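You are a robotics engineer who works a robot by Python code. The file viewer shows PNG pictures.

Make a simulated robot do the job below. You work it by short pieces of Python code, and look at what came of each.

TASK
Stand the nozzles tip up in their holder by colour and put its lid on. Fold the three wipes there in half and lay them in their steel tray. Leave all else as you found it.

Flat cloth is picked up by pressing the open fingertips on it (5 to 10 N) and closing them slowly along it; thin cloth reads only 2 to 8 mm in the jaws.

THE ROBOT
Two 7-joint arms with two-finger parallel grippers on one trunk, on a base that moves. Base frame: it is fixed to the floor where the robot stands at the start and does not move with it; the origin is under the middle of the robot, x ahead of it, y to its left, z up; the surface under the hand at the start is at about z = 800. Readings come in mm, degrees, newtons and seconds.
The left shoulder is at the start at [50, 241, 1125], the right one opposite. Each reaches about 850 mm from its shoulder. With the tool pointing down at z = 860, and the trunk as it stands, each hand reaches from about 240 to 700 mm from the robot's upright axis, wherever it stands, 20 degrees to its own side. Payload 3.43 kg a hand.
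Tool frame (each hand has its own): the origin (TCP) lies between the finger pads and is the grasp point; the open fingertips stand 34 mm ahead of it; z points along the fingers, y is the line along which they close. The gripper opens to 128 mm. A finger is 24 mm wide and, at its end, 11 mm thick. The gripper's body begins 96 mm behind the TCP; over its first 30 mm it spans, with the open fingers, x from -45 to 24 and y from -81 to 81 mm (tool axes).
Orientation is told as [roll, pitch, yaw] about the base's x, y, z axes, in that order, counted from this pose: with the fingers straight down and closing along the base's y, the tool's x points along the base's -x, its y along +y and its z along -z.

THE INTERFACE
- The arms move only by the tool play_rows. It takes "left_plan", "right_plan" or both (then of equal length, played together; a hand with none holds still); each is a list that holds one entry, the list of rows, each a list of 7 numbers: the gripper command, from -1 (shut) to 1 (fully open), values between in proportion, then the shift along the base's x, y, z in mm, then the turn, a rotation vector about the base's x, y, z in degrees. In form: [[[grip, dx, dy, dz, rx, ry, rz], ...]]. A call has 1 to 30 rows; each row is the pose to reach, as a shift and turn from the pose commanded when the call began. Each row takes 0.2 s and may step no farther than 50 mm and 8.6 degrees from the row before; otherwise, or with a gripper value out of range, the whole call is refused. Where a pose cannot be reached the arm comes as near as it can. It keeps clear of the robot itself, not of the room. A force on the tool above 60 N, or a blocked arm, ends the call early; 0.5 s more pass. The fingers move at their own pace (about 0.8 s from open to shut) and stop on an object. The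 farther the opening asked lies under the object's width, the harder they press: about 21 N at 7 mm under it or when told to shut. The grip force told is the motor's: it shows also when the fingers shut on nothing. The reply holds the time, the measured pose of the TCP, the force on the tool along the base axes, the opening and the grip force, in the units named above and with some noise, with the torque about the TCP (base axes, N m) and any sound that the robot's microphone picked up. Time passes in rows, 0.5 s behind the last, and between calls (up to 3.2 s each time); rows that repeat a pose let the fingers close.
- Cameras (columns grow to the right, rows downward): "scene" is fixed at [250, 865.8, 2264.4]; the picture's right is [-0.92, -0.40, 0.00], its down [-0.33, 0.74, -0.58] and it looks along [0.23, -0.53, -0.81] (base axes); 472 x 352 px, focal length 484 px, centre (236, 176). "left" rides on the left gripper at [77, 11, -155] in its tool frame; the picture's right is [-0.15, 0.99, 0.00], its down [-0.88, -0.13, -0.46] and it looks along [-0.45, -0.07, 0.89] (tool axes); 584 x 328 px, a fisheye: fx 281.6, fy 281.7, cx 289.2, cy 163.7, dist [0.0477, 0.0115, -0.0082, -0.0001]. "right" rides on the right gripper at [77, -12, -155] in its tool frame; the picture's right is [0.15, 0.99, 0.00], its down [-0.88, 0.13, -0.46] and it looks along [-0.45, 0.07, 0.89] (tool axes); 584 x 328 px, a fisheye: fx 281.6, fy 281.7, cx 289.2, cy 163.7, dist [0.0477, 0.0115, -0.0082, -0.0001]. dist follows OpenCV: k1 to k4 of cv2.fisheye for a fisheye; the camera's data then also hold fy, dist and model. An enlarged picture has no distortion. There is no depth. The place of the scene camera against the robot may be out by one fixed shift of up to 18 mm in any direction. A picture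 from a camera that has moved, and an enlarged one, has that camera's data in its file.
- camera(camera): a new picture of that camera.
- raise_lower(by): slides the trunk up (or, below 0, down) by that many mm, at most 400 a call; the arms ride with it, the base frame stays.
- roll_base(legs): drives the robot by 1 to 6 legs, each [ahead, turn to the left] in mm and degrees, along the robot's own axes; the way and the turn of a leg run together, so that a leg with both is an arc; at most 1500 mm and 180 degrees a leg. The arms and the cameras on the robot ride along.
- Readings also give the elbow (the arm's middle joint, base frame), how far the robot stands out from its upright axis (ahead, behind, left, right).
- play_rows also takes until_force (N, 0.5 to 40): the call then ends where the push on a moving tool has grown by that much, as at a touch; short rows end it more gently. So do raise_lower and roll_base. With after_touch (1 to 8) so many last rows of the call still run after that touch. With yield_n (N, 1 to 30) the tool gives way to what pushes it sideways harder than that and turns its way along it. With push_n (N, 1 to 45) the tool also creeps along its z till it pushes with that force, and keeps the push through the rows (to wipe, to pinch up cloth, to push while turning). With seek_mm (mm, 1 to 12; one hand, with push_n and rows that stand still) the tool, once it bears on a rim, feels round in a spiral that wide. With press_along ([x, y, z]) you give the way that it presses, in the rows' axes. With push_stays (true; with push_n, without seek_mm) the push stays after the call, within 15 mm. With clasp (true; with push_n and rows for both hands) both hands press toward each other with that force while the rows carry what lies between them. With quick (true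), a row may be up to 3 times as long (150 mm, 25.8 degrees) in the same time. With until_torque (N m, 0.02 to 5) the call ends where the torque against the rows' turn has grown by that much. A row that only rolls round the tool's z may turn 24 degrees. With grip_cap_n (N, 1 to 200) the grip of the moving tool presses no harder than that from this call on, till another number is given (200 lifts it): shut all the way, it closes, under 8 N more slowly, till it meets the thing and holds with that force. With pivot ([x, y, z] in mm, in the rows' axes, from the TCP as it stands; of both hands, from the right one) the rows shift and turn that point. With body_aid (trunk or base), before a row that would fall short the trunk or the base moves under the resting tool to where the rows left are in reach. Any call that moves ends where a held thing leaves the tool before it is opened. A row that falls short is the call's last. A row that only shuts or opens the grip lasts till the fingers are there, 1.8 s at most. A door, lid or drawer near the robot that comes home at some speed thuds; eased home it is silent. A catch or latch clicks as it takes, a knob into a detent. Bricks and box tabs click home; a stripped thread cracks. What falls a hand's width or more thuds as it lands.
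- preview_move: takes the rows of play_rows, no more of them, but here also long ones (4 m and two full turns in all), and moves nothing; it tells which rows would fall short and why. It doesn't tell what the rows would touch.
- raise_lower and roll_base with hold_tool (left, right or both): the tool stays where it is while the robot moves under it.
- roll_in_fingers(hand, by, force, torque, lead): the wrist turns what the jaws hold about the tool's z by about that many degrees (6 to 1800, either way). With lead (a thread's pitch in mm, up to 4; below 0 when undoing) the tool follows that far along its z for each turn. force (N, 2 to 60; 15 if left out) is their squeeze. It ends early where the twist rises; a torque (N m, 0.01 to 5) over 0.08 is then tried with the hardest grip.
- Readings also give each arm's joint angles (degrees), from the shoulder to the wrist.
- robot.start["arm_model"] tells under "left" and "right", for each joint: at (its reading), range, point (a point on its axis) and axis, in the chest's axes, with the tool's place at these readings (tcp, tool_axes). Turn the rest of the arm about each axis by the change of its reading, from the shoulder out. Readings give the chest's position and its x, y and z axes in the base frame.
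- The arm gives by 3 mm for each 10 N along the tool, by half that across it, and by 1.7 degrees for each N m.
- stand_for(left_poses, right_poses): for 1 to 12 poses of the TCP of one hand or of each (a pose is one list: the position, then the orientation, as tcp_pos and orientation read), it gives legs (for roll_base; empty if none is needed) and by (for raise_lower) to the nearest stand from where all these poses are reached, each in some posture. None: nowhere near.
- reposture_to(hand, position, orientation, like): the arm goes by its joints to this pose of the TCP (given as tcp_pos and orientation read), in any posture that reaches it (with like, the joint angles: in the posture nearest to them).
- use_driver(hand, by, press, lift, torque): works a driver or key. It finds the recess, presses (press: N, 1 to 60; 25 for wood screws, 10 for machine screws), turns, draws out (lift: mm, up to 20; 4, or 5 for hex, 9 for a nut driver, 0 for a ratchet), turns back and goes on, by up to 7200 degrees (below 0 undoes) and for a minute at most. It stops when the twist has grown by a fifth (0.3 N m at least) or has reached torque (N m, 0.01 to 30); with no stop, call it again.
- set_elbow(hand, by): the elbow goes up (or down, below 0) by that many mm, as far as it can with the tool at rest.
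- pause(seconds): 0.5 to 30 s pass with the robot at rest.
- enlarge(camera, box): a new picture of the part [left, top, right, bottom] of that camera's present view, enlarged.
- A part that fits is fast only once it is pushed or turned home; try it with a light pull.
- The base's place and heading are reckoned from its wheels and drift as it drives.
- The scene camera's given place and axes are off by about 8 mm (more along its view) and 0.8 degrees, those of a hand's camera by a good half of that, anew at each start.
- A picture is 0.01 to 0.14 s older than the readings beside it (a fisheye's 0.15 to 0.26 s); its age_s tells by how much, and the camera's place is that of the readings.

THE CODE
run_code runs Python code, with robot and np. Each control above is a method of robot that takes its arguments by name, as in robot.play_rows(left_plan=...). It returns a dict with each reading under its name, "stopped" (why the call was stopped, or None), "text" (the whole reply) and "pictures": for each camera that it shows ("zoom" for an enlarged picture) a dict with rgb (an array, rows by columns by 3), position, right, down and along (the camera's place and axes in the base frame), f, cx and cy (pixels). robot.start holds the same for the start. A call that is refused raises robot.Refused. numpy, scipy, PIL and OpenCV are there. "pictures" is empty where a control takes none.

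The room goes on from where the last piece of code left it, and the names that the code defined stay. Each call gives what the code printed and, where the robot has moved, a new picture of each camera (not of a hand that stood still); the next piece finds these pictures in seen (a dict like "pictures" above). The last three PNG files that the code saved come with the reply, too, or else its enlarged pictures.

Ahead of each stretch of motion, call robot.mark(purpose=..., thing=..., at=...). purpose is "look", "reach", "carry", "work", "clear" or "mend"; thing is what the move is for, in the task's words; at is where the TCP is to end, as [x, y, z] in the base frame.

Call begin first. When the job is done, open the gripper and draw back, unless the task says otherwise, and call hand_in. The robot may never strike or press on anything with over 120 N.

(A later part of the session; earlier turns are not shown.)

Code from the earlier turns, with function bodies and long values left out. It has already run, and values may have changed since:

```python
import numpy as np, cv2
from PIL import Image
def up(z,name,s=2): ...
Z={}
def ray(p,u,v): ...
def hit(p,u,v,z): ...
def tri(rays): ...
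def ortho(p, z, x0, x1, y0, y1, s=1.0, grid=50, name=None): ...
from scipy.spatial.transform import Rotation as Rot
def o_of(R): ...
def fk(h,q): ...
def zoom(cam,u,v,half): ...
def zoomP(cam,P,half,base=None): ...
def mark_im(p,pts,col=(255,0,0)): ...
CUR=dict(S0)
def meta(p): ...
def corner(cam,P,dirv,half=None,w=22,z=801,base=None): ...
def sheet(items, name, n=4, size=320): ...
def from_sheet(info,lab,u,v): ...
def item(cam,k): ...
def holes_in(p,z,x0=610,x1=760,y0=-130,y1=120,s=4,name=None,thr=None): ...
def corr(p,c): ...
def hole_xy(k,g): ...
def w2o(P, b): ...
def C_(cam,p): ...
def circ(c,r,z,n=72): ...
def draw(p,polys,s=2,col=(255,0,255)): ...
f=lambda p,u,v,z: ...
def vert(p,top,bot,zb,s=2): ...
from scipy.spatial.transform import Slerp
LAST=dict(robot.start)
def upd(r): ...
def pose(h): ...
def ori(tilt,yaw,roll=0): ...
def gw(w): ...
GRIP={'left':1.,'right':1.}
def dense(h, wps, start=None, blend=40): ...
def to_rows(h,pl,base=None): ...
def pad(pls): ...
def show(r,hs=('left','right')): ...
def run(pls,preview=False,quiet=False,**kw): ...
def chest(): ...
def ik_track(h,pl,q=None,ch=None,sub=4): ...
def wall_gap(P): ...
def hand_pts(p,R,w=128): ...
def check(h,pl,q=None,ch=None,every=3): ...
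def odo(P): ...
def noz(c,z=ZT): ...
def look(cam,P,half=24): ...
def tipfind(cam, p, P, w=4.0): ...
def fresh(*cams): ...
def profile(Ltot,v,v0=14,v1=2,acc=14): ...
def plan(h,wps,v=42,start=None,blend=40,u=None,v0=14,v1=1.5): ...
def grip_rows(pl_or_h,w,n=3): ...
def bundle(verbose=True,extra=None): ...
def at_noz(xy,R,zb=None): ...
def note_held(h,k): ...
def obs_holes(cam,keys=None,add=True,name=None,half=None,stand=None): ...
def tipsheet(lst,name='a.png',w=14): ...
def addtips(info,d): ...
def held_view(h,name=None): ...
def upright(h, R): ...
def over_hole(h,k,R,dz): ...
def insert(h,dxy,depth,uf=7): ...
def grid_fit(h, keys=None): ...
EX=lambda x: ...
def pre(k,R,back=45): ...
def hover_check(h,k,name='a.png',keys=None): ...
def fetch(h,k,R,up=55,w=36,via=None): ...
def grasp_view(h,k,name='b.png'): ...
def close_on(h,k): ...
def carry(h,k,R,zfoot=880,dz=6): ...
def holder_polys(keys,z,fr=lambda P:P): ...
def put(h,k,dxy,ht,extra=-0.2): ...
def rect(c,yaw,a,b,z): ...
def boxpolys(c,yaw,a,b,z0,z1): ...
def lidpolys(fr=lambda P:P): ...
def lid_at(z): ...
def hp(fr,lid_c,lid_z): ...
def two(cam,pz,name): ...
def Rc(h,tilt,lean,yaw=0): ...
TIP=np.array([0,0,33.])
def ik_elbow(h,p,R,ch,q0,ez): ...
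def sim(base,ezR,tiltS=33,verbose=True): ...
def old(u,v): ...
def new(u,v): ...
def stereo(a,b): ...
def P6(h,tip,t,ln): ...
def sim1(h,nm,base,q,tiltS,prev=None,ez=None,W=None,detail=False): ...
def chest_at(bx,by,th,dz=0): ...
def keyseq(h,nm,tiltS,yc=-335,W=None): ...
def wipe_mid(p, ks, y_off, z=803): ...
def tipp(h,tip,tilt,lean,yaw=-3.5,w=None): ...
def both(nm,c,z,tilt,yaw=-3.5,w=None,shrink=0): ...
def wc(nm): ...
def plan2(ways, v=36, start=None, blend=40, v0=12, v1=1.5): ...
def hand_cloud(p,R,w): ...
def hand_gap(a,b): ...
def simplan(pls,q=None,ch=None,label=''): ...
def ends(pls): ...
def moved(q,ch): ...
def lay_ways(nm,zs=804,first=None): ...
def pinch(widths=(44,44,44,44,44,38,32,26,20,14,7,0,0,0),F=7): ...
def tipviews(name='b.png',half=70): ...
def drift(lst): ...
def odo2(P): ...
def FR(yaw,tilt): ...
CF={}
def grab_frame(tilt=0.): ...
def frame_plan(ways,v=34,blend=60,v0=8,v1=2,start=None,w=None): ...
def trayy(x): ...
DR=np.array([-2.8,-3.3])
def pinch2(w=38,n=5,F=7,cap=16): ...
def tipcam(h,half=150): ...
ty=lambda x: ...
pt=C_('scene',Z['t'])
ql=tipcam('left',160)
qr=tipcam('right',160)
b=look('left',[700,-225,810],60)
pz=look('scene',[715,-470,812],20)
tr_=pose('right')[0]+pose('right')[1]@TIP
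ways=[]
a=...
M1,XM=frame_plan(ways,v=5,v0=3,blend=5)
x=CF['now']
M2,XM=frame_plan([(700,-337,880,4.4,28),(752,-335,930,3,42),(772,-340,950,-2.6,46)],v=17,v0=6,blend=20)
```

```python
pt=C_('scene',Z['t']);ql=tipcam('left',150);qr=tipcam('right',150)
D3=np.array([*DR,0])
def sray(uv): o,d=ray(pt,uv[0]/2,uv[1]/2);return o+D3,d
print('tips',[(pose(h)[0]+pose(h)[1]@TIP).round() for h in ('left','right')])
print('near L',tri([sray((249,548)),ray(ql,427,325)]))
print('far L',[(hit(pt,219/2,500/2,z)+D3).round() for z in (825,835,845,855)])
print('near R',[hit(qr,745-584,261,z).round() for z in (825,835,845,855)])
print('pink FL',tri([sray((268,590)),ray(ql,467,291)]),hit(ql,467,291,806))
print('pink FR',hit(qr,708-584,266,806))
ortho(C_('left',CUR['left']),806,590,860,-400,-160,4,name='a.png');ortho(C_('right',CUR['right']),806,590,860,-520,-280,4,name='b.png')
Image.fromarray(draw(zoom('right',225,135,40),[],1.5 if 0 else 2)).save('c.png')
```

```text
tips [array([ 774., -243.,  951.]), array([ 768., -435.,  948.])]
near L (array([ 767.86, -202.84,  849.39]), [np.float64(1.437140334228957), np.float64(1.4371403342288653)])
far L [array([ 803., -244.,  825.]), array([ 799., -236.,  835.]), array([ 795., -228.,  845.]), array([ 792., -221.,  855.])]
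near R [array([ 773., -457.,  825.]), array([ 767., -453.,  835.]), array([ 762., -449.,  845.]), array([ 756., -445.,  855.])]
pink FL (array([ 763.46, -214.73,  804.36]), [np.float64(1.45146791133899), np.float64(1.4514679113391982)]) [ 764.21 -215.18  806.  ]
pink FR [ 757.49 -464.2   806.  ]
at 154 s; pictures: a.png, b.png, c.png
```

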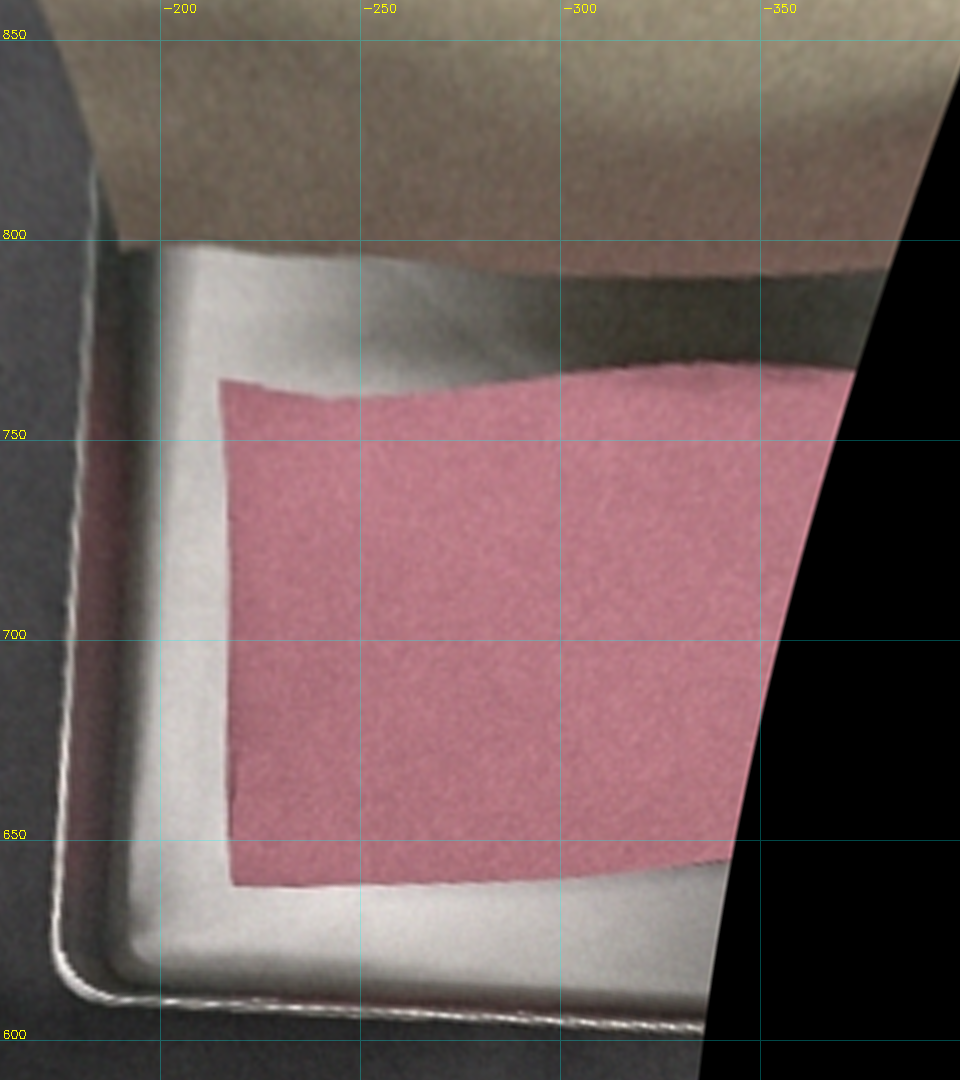

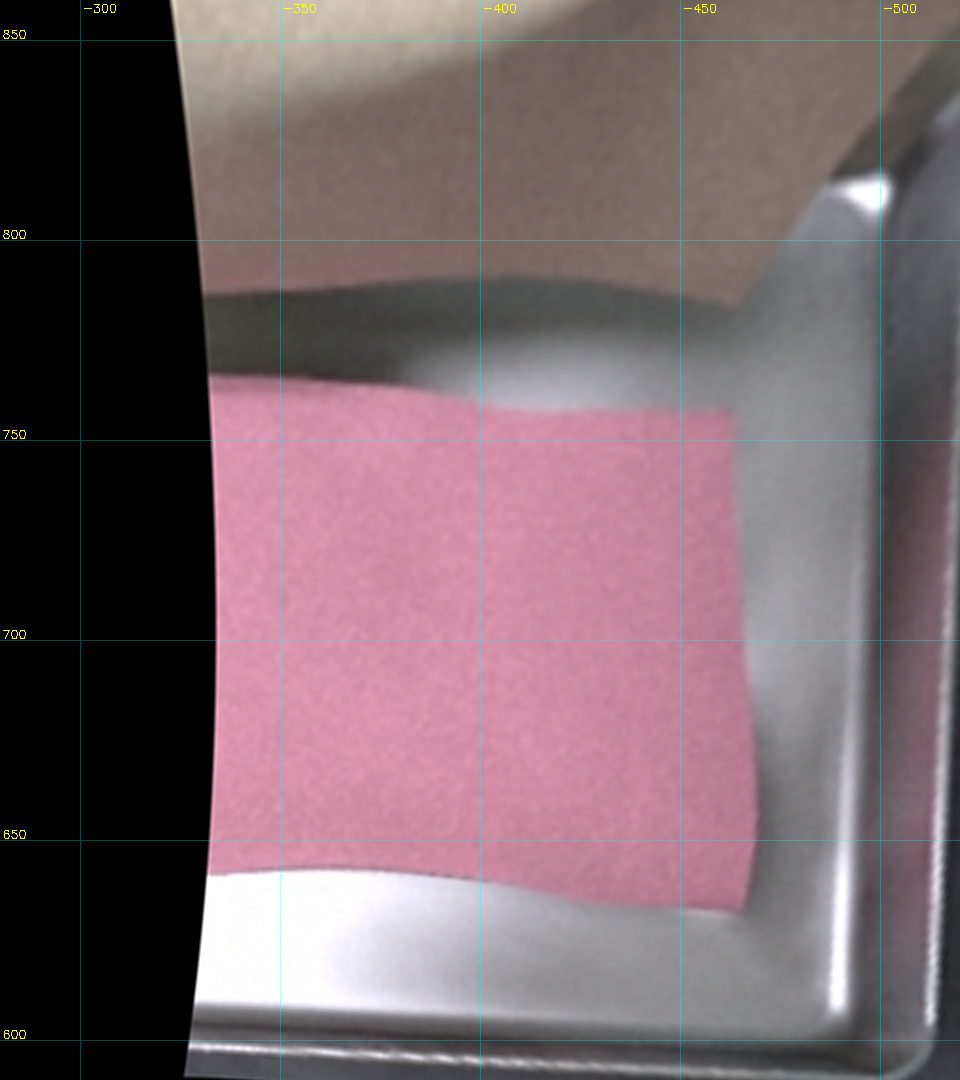

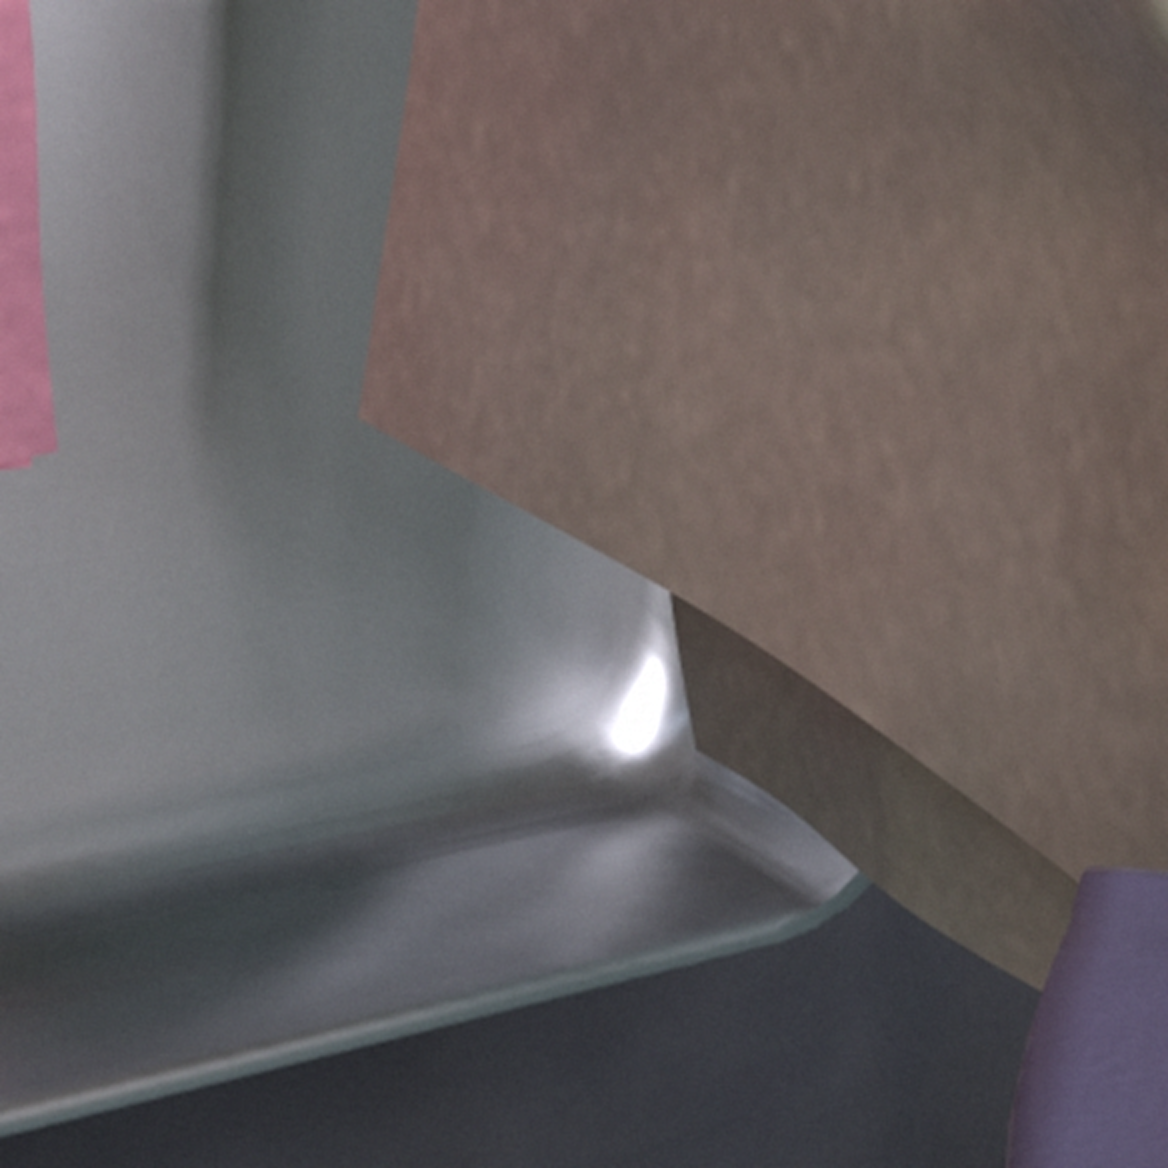

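```python
x=CF['now']
M3,XM=frame_plan([(765,-335,975,-2.6,44),(715,-300,1000,-3,36)],v=20,v0=8,blend=20)
simplan(M3,label='up')
robot.mark(purpose='mend',thing='cream wipe back to the table to fold it again',at=[460,-20,850])
r=run(M3)
r=upd(robot.roll_base(legs=[[-95,0]]));show(r)
fresh('scene','left','right')
D=drift([('right','bFR'),('right','bNR'),('right','bFL'),('right','bNL'),('left','bFL'),('left','bNL')])
grab_frame(36)
M4,XM=frame_plan([(568,-215,995,-3,36),(552,-125,960,-3,40),(552,-120,922,-3,40)],v=24,v0=8,blend=35)
q=simplan(M4,label='to table')
M5,X5=frame_plan([(548,-120,909,-3,39),(528,-120,893,-3,35),(452,-120,819,-3,20)],v=14,v0=6,blend=6,start=XM[-1])
simplan(M5,q,label='lay');
```

```text
up left 8 rows err 0.1 elbow gap 627 (row 0) end [ 571.  163. 1179.] hand gap 271 qmin [  95.   18.  -94.   81. -130.   73.   -3.] qmax [ 100.   25.  -88.   91. -116.   83.   -1.]
up right 8 rows err 0.1 elbow gap 36 (row 7) end [ 259. -452. 1193.] hand gap 84 qmin [ 94.  19. -97.  53. -93.  44. -77.] qmax [103.  21. -96.  64. -90.  59. -69.]
    hands apart 35
stopped: None | t 156.1
  left [702.1, -196.0, 1028.0] [-36.7, 10.5, 79.6] F [0.2, -1.1, 0.3] w 1.6 gf 20.7 elbow [571.0, 162.0, 1178.0] q [99.8, 24.8, -87.6, 90.9, -116.5, 82.9, -2.6]
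  right [691.1, -395.1, 1025.5] [36.1, 0.4, -92.9] F [-0.8, -1.7, 0.5] w 2.9 gf 2.1 elbow [259.0, -451.0, 1193.0] q [103.0, 21.2, -96.4, 64.5, -90.6, 59.6, -68.3]
    left joints allow a turn about the tool's z of: [170.0, -200.0]
    right joints allow a turn about the tool's z of: [240.0, -100.0]
    robot x, y, heading: [110.0, -1.5, -27.2]
    chest position: [111.2, 1.8, 1128.2]
stopped: None | t 157.6
  left [617.5, -152.5, 1027.7] [-36.7, 10.5, 79.6] F [0.2, -1.4, 1.7] w 1.6 gf 20.8 elbow [487.0, 205.0, 1178.0] q [99.7, 24.8, -87.7, 90.9, -116.6, 82.9, -2.6]
  right [606.9, -351.7, 1025.6] [36.1, 0.4, -92.9] F [-0.8, -0.7, 0.8] w 2.9 gf 2.7 elbow [175.0, -408.0, 1192.0] q [102.9, 21.2, -96.3, 64.4, -90.6, 59.6, -68.4]
    robot x, y, heading: [25.1, 41.1, -26.9]
    chest position: [26.6, 45.1, 1128.2]
right bFR [-5.7 -3.8]
right bFL [-3.7 -5.2]
frame [ 631.18 -256.65 1000.31   -2.9    36.  ]
to table left 12 rows err 0.2 elbow gap 707 (row 0) end [ 477.  332. 1139.] hand gap 351 qmin [  93.   26.  -94.   93. -131.   84.   -1.] qmax [ 100.   49.  -87.  132. -117.   89.   15.]
to table right 12 rows err 0.3 elbow gap 47 (row 4) end [ 166. -419. 1183.] hand gap 166 qmin [ 102.   22. -104.   67. -118.   57.  -66.] qmax [107.  29. -97. 102. -91.  60. -23.]
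    hands apart 33
lay left 14 rows err 0.2 elbow gap 816 (row 13) end [ 479.  319. 1098.] hand gap 476 qmin [  83.   46.  -97.  132. -132.   81.   16.] qmax [  93.   49.  -95.  133. -125.   86.   23.]
lay right 14 rows err 0.1 elbow gap 57 (row 13) end [ 162. -427. 1157.] hand gap 291 qmin [  97.   24. -109.  102. -119.   57.  -28.] qmax [ 101.   25. -104.  106. -107.   62.  -23.]
    hands apart 33
at 159 s; pictures: scene, right, left, 559_zoom.png, 560_zoom.png
```

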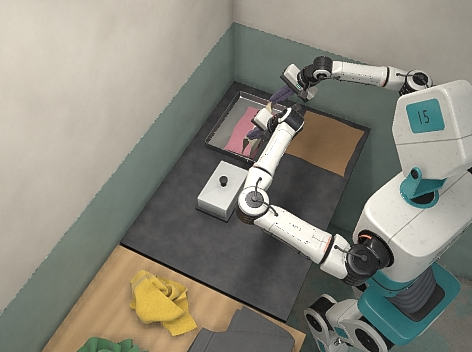

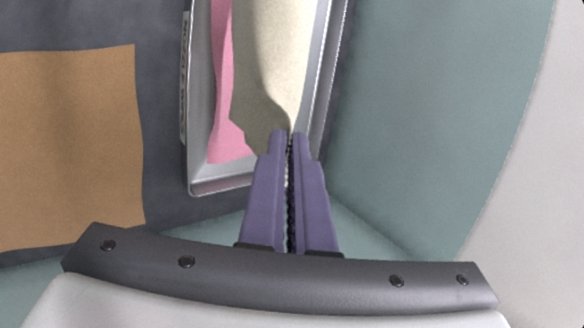

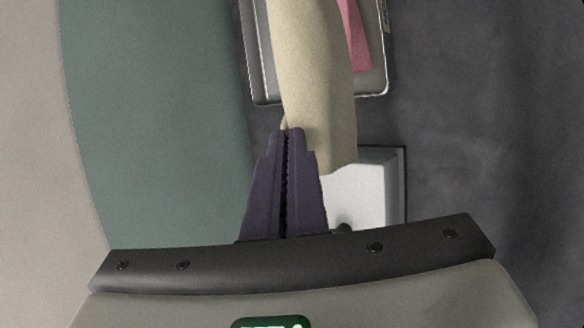

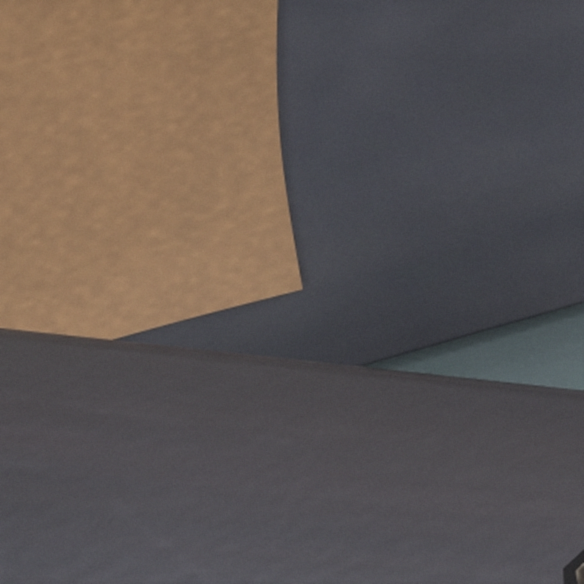

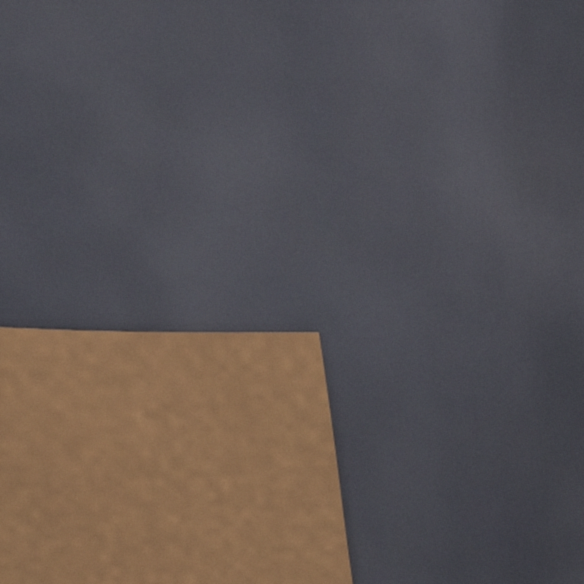

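```python
M4,XM=frame_plan([(562,-215,997,-3,35),(550,-112,965,-3,35),(550,-108,922,-3,35)],v=24,v0=8,blend=35,v1=8)
M5,X5=frame_plan([(548,-108,908,-3,35),(533,-108,892,-3,33),(464,-108,818,-3,18)],v=13,v0=9,blend=6,start=XM[-1])
M={h:M4[h]+M5[h] for h in M4};simplan(M)
r=run(M);CF['now']=X5[-1]
fresh('scene','left','right');tipviews(half=160);Z['p']=up(robot.enlarge(camera='scene',box=[230,140,360,250]),'a.png')
```

```text
left 26 rows err 0.2 elbow gap 707 (row 0) end [ 473.  340. 1099.] hand gap 351 qmin [  83.   26.  -95.   93. -127.   78.   -1.] qmax [ 100.   52.  -87.  133. -115.   89.   18.]
 right 26 rows err 0.2 elbow gap 49 (row 4) end [ 178. -412. 1158.] hand gap 166 qmin [  97.   20. -108.   67. -112.   59.  -66.] qmax [107.  29. -97. 101. -91.  63. -26.]
    hands apart 33
stopped: None | t 166.7
  left [460.5, -4.0, 850.4] [-18.1, 12.2, 83.1] F [0.8, 0.1, 1.5] w 1.6 gf 21.6 elbow [472.0, 341.0, 1096.0] q [81.9, 50.3, -94.3, 131.5, -121.6, 78.4, 17.0]
  right [448.4, -203.9, 847.9] [18.3, 0.3, -93.1] F [-1.2, 1.6, 0.4] w 2.9 gf 2.6 elbow [178.0, -412.0, 1156.0] q [96.7, 21.6, -108.1, 101.3, -103.2, 63.2, -29.8]
    left joints allow a turn about the tool's z of: [210.0, -190.0]
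    right joints allow a turn about the tool's z of: [210.0, -140.0]
    robot x, y, heading: [24.7, 41.3, -26.9]
    chest position: [26.4, 45.2, 1127.9]
at 167 s; pictures: scene, right, left, b.png, a.png
```

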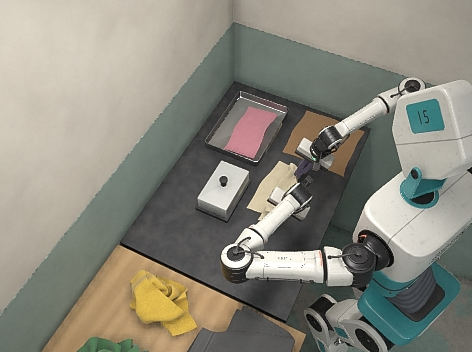

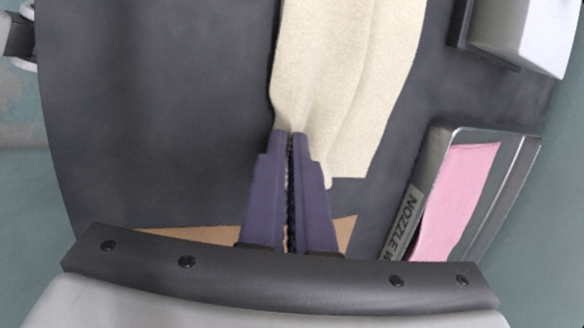

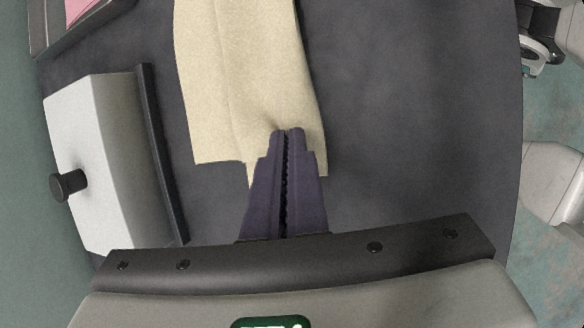

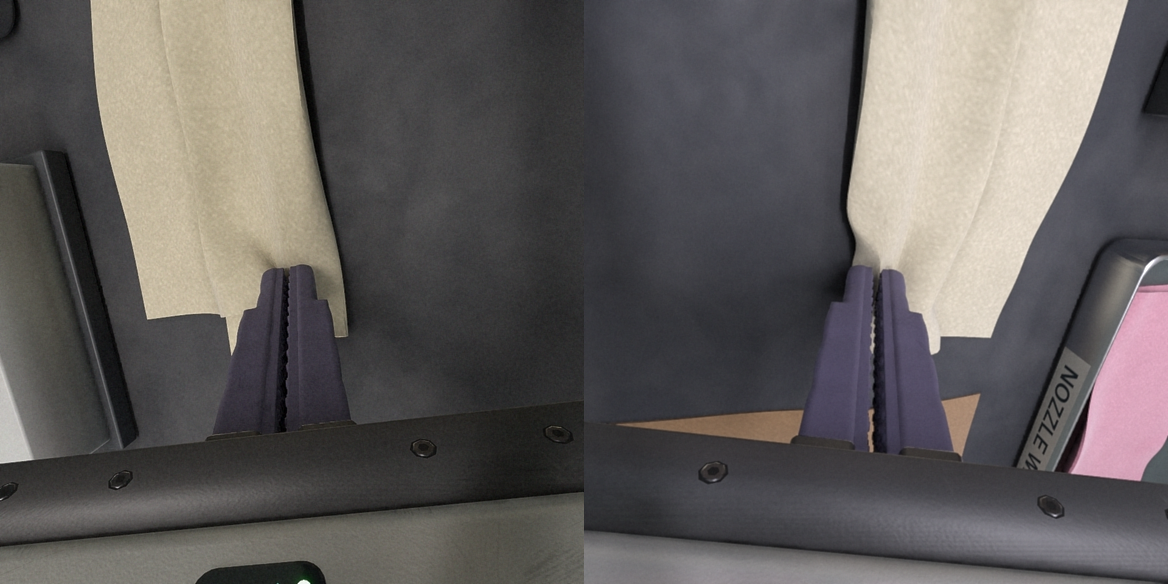

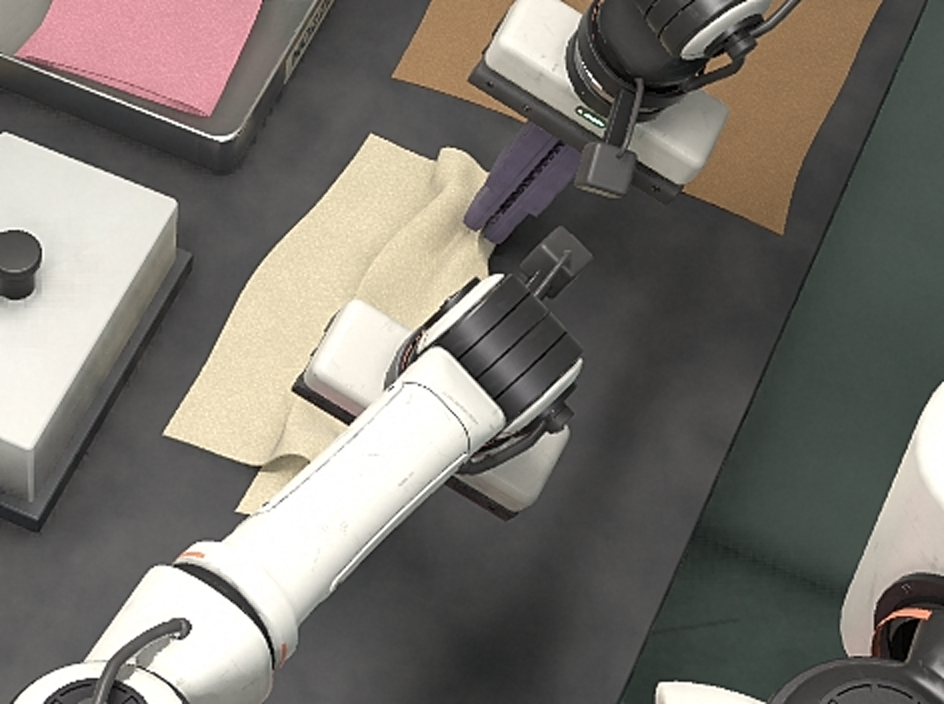

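```python
x=CF['now']
op,_=frame_plan([x+[0,0,3,0,0]],w=30);op={h:[p[-1]]*2 for h,p in op.items()}
B3,X3=frame_plan([x+[-3,0,38,0,-4],(530,-112,875,-3,3)],v=26,blend=18,start=x+[0,0,3,0,0],w=30,v0=9)
B3={h:op[h]+B3[h] for h in op};simplan(B3)
r=run(B3,grip_cap_n=200);CF['now']=X3[-1]
fresh('scene','left','right');Z['p']=up(robot.enlarge(camera='scene',box=[230,140,360,250]),'a.png')
ortho(C_('left',CUR['left']),803,380,620,-160,80,4,name='b.png');ortho(C_('right',CUR['right']),803,380,620,-300,-60,4,name='c.png');
```

```text
left 10 rows err 0.3 elbow gap 837 (row 0) end [ 474.  340. 1122.] hand gap 486 qmin [  82.   50.  -94.  107. -122.   79.   -9.] qmax [ 88.  52. -86. 132. -91.  80.  17.]
 right 10 rows err 0.2 elbow gap 72 (row 0) end [ 236. -331. 1165.] hand gap 301 qmin [  97.    3. -108.   59. -102.   64.  -59.] qmax [ 100.   22. -101.  101.  -79.   82.  -30.]
    hands apart 33
stopped: None | t 169.2
  left [534.4, -9.1, 908.2] [-3.4, 12.9, 86.4] F [1.8, 0.2, -1.6] w 29.8 gf 0.1 elbow [474.0, 340.0, 1125.0] q [89.0, 50.4, -86.9, 107.5, -91.2, 79.2, -8.8]
  right [522.5, -207.6, 906.3] [3.0, 0.5, -93.1] F [-1.8, -0.2, 0.0] w 30.1 gf 0.0 elbow [236.0, -331.0, 1164.0] q [97.3, 3.1, -100.6, 59.3, -79.6, 82.2, -59.0]
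    left joints allow a turn about the tool's z of: [160.0, -180.0]
    right joints allow a turn about the tool's z of: [240.0, -110.0]
    robot x, y, heading: [24.7, 41.3, -26.9]
    chest position: [26.4, 45.2, 1127.8]
at 169 s; pictures: scene, right, left, a.png, b.png, c.png
```

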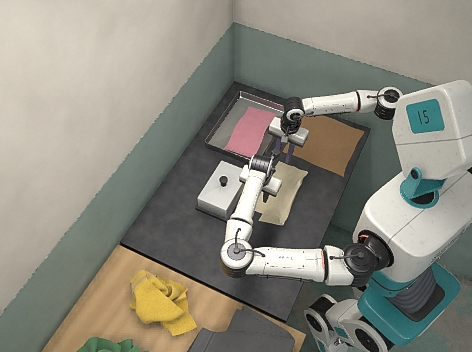

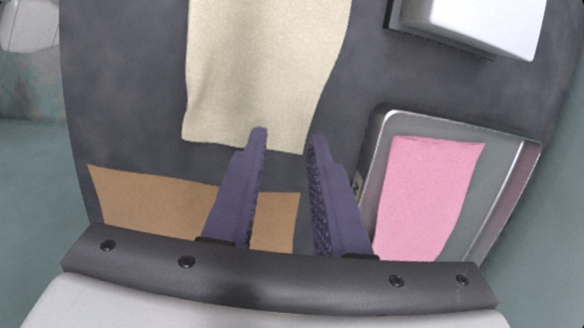

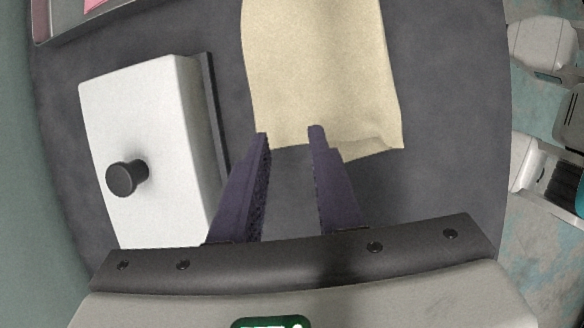

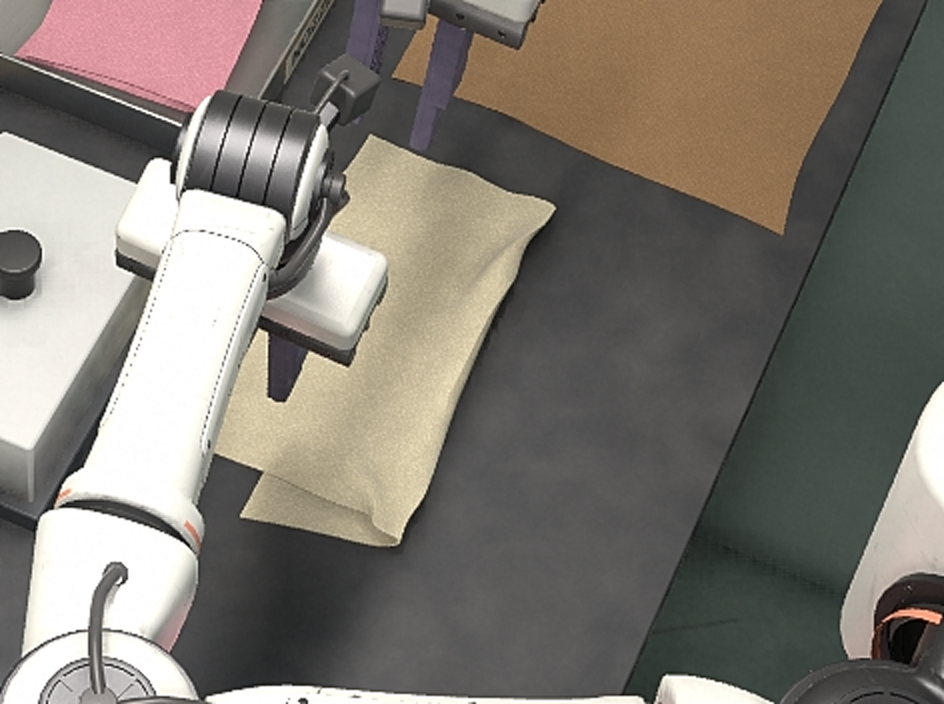

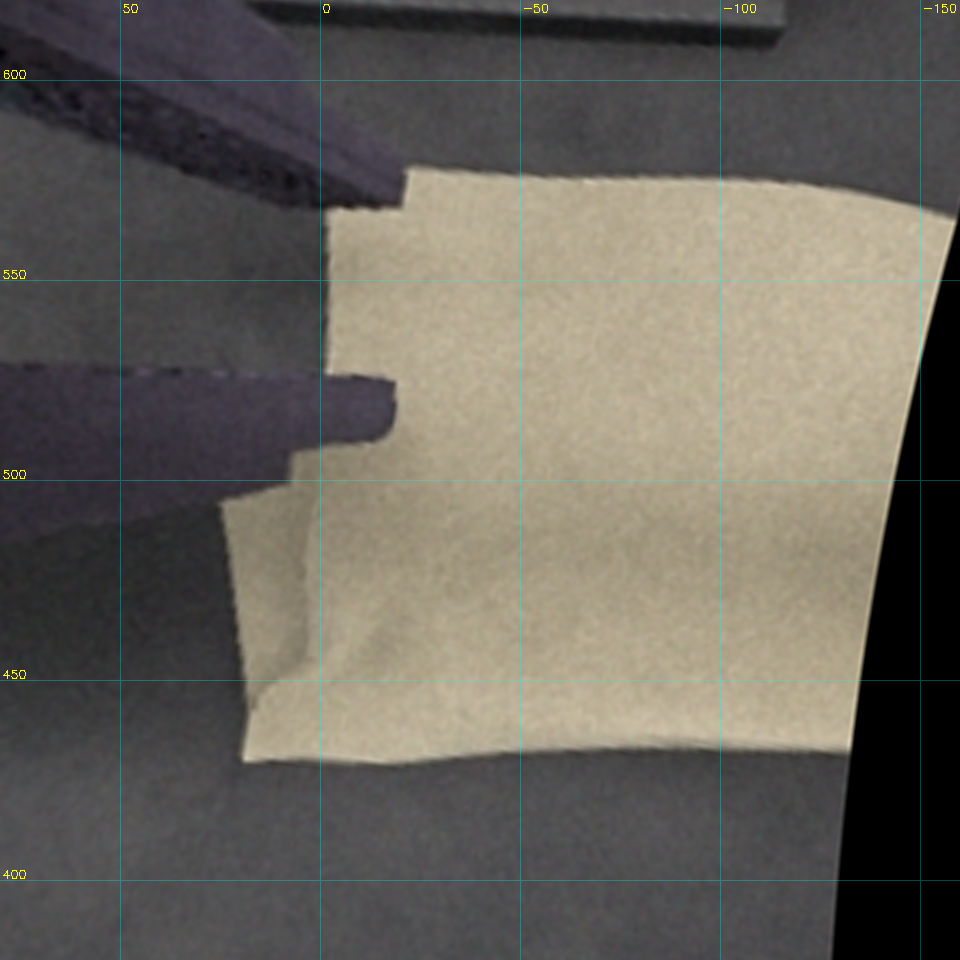

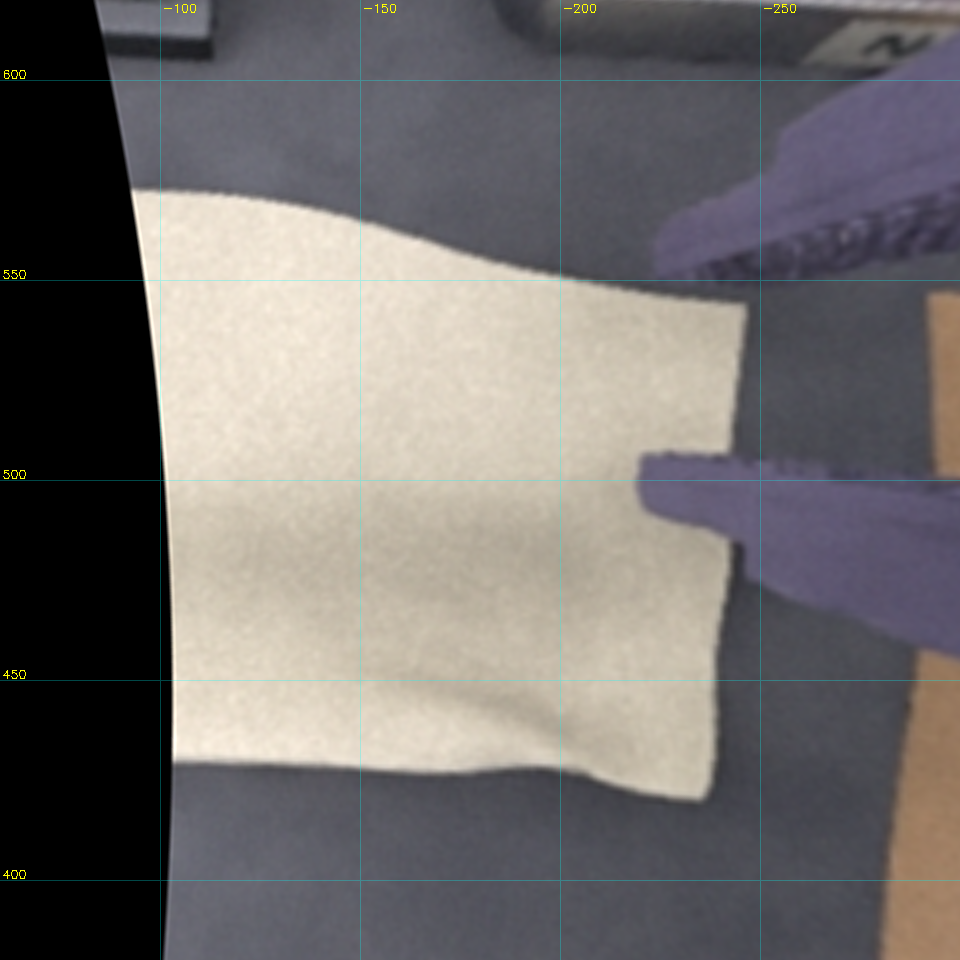

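```python
def to_tips(T,lean,yaw,w,z0=840,z1=807):
    return [{h:tipp(h,[*T[h],z],0,lean[h],yaw[h],w) for h in T} for z in (z0,z1)]
T={'left':(551,-29),'right':(514,-238)}
A=plan2(to_tips(T,{'left':8,'right':1},{'left':-4,'right':-8},34),v=24,blend=15);simplan(A)
robot.mark(purpose='mend',thing="take the cream wipe's top corners",at=[float(a) for a in A['left'][-1][0]])
r=run(A,quiet=True)
def press(F=6,n=5):
    pls={h:[(*pose(h),GRIP[h])]*n for h in ('left','right')}
    r=run(pls,push_n=F,press_along=[0,0,-1],quiet=True)
    for h in pls: p,R=pose(h);print(h,'tip',p+R@TIP,'F',r[h+'_force'])
    return r
def close_steps(ws):
    r=run({h:[(*pose(h),gw(w)) for w in ws] for h in ('left','right')},quiet=True)
    print(r['stopped'],r['time_s'],[(r[h+'_width'],r[h+'_finger_force'],r[h+'_force']) for h in ('left','right')]);return r
press()
r=close_steps([30,30,26,26,22,22,18,18])
fresh('scene','left','right');tipviews();Z['p']=up(robot.enlarge(camera='scene',box=[230,140,360,250]),'a.png')
```

```text
left 6 rows err 0.3 elbow gap 797 (row 5) end [ 484.  300. 1101.] hand gap 457 qmin [ 84.  43. -91.  95. -93.  77. -14.] qmax [ 88.  49. -88. 105. -91.  80. -10.]
 right 6 rows err 0.2 elbow gap 145 (row 2) end [ 234. -340. 1128.] hand gap 263 qmin [  91.    4. -103.   56.  -81.   79.  -59.] qmax [  97.    5. -101.   59.  -79.   82.  -59.]
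    hands apart 34
left tip [551.54 -29.62 804.41] F [1.8, 1.3, 6.0]
right tip [ 514.51 -237.94  802.7 ] F [-1.8, 0.0, 5.2]
None 175.3 [(17.0, 1.2, [2.1, -0.6, 3.1]), (18.2, 2.0, [-1.3, 0.2, 5.9])]
at 175 s; pictures: scene, right, left, b.png, a.png
```

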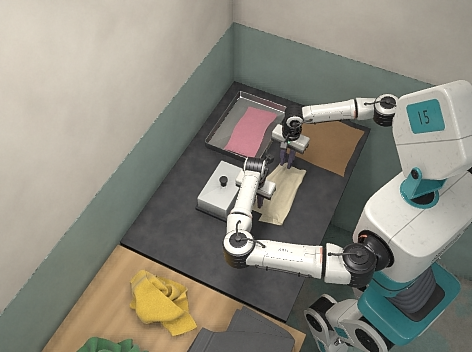

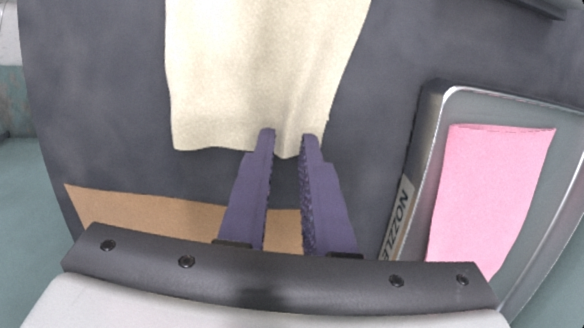

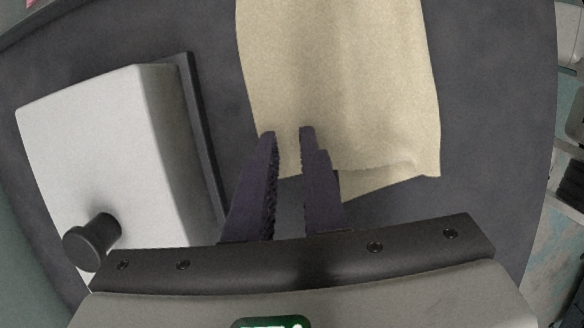

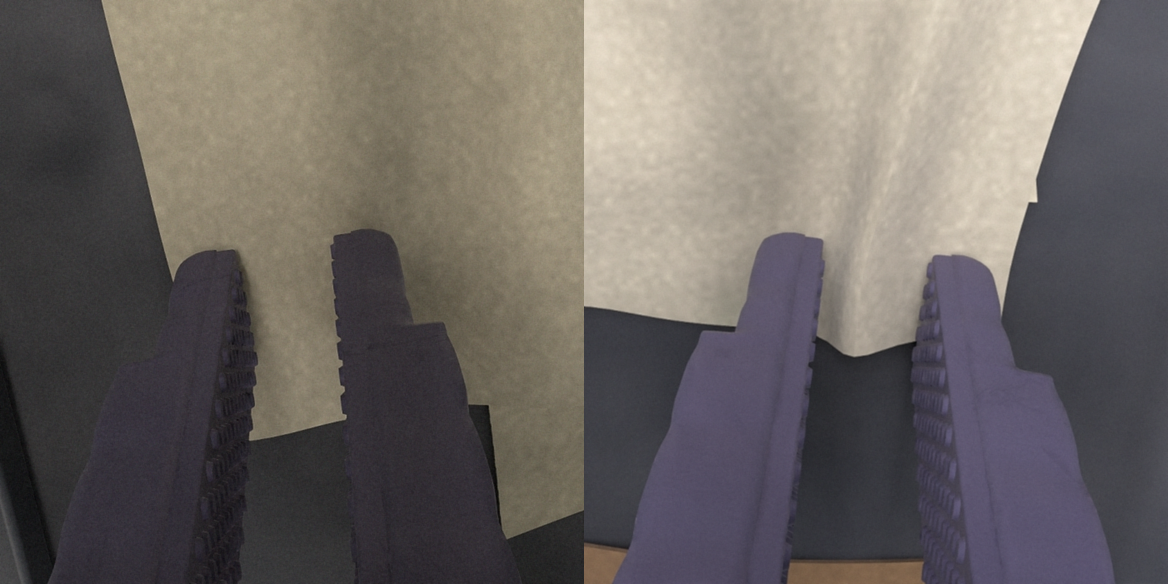

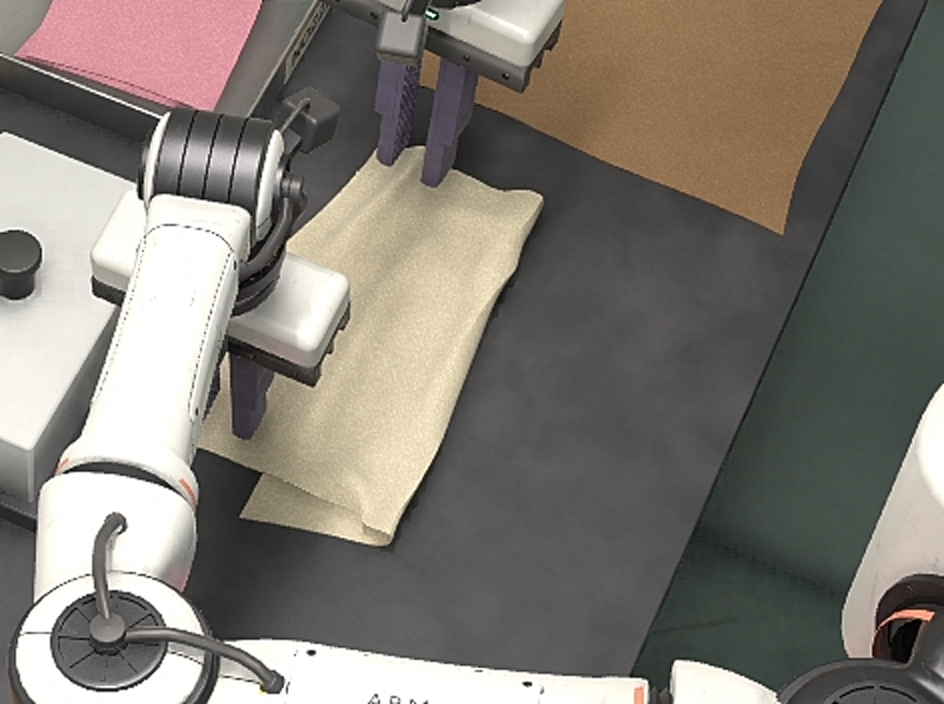

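```python
for h in ('left','right'):
    p,R=pose(h);print(h,LAST[h+'_orientation'],'y axis',R[:,1].round(4),'torque',LAST[h+'_ft_torque'],p+R@TIP)
np.set_printoptions(precision=4);print(pose('left')[1][:,1],pose('right')[1][:,1]);np.set_printoptions(precision=2)
ortho(C_('left',CUR['left']),803,440,620,-110,50,5,grid=20,name='b.png');
```

```text
left [0.2, 8.1, 86.2] y axis [-1.    0.07  0.  ] torque [0.13, 0.2, 0.03] [550.88 -28.93 804.33]
right [0.2, 1.0, -98.2] y axis [ 0.99 -0.14  0.  ] torque [-0.14, 0.07, 0.21] [ 514.5  -237.75  802.71]
[-0.9978  0.0668  0.0035] [ 0.9898 -0.1427  0.0035]
at 175 s; pictures: b.png
```

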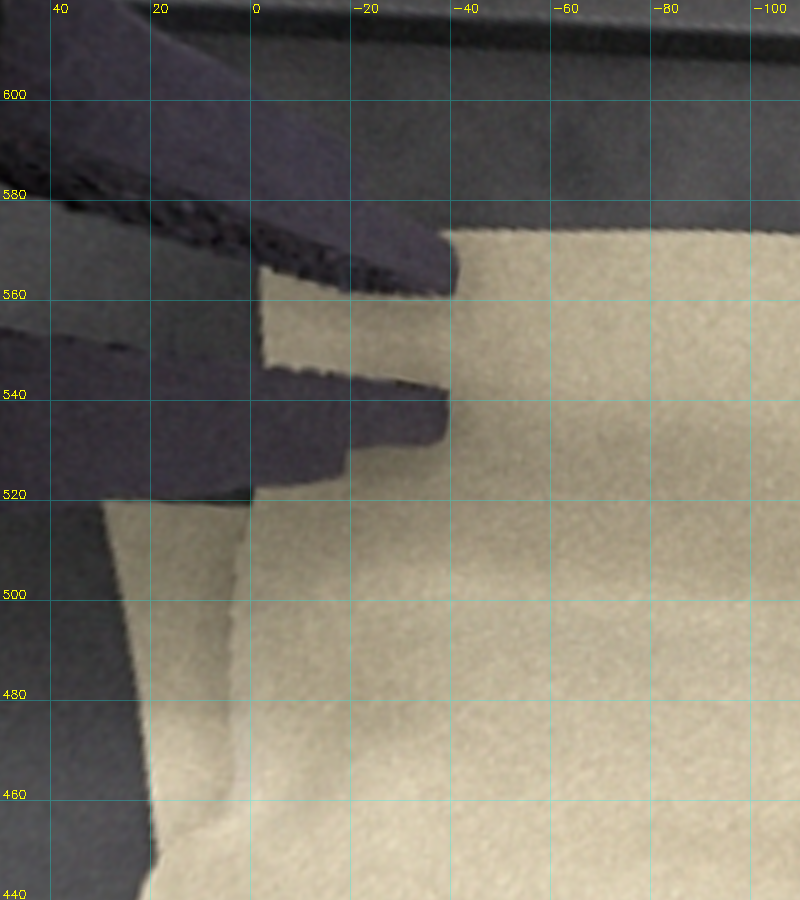

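```python
pL,RL=pose('left');w1=tipp('left',[552.5,-27,808.5],0,1,-4,31)
plL=[(pL+[0,0,3],RL,GRIP['left']),(pL+[0,0,5],RL,GRIP['left'])]
Rm=Slerp([0,1],Rot.from_matrix([RL,w1[1]]))(.5).as_matrix()
plL+=[(np.array([552,-28,809.5])-Rm@TIP,Rm,gw(31)),(w1[0],w1[1],gw(31)),(w1[0]-[0,0,2],w1[1],gw(31))]
plR=[(*pose('right'),gw(w)) for w in (14,10,5,0,0)]
print('hands apart',hand_gap(plL[-1],plR[-1]))
run({'left':plL},preview=True)
r=run({'right':plR},quiet=True);print(r['stopped'],r['right_width'],r['right_finger_force'],r['right_force'])
r=run({'left':plL},quiet=True);print(r['stopped'])
r=run({'left':[(*pose('left'),gw(31))]*5},push_n=9,press_along=[0,0,-1],quiet=True);print(r['stopped'],r['left_force'],pose('left')[0]+pose('left')[1]@TIP,r['left_orientation'])
r=run({'left':[(*pose('left'),gw(w)) for w in (27,27,23,23,19,19,15,15)]},quiet=True);print(r['stopped'],r['left_force'],r['left_width'],r['left_finger_force'])
fresh('scene','left','right');tipviews();Z['p']=up(robot.enlarge(camera='scene',box=[230,140,360,250]),'a.png')
```

```text
hands apart 17.912416814905818
5 rows: every row is in reach
None 2.6 21.2 [-0.7, -0.3, 6.0]
None
None [1.3, 2.1, 9.7] [552.72 -26.98 802.71] [-0.1, 1.0, 86.1]
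stopped in row 8 (left hand): the held thing left the tool; the commanded pose is now the measured one [0.8, 0.0, 3.2] 13.8 0.8
at 184 s; pictures: scene, right, left, b.png, a.png
```

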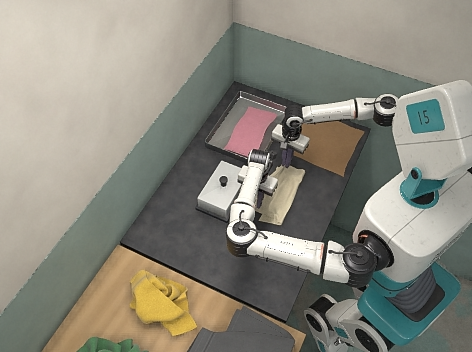

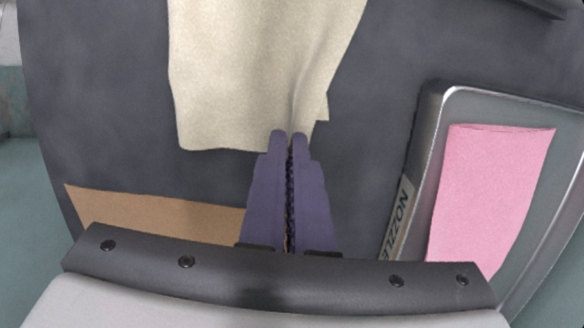

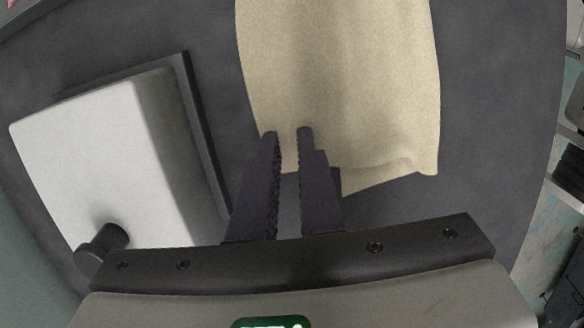

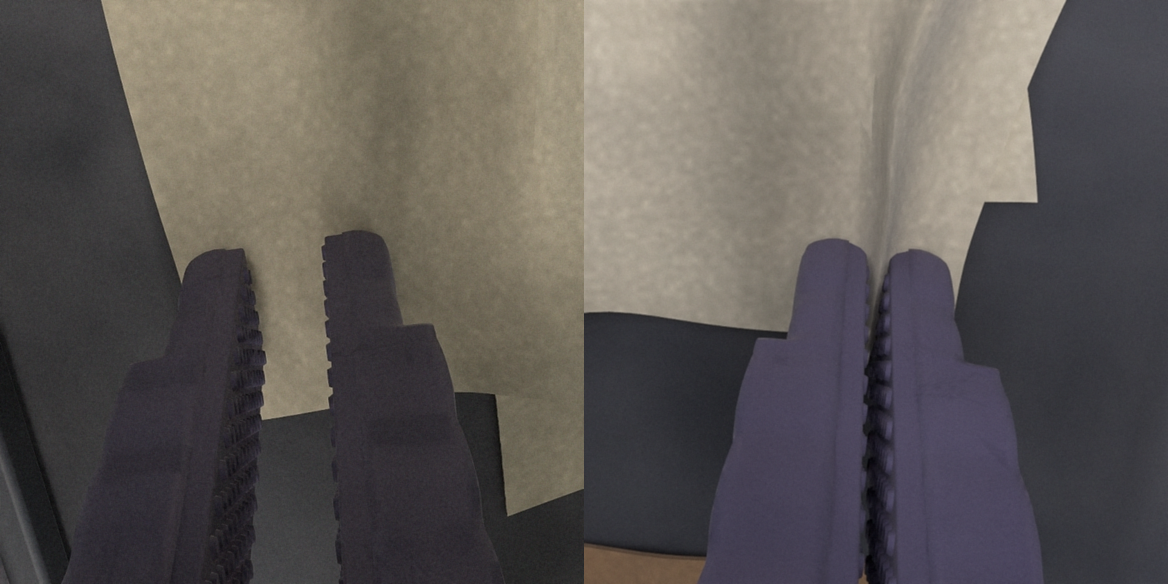

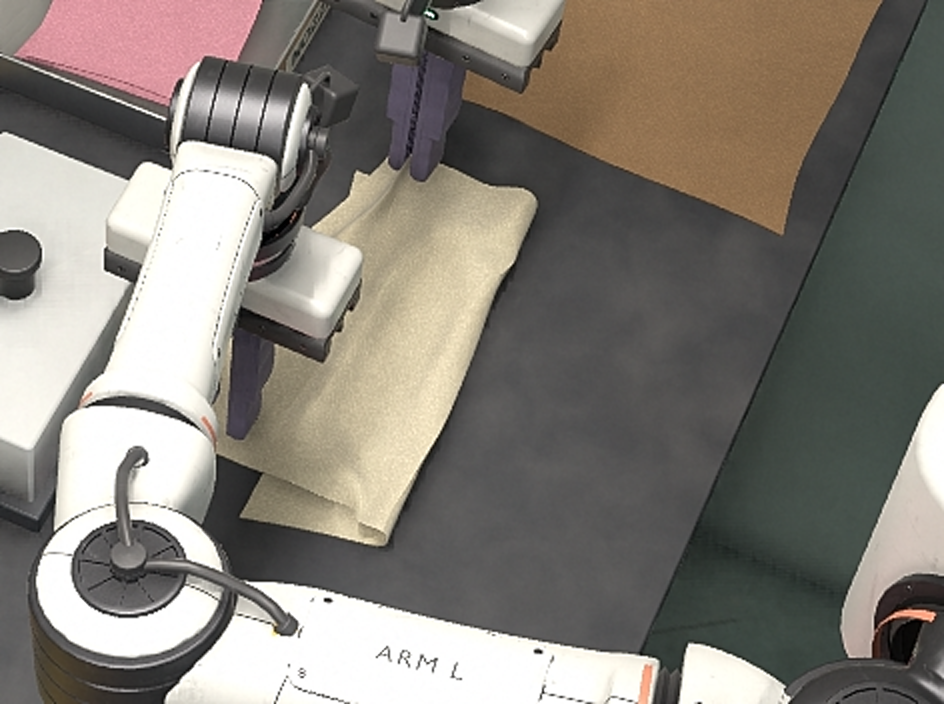

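```python
r=run({'left':[(*pose('left'),gw(14))]*3},push_n=8,press_along=[0,0,-1],quiet=True);print(r['stopped'],r['left_force'],r['left_width'])
r=run({'left':[(*pose('left'),gw(w)) for w in (9,4,0,0,0)]},quiet=True);print(r['stopped'],r['left_force'],r['left_width'],r['left_finger_force'])
if r['left_finger_force']<15:
    r=run({'left':grip_rows('left',0,3)},quiet=True);print(r['stopped'],r['left_force'],r['left_width'],r['left_finger_force'])
fresh('scene','left','right');tipviews()
```

```text
None [-1.1, 0.3, 9.0] 13.8
None [0.6, 0.4, 7.4] 3.2 2.9
None [0.6, 0.3, 7.4] 3.2 2.9
at 191 s; pictures: scene, left, b.png
```

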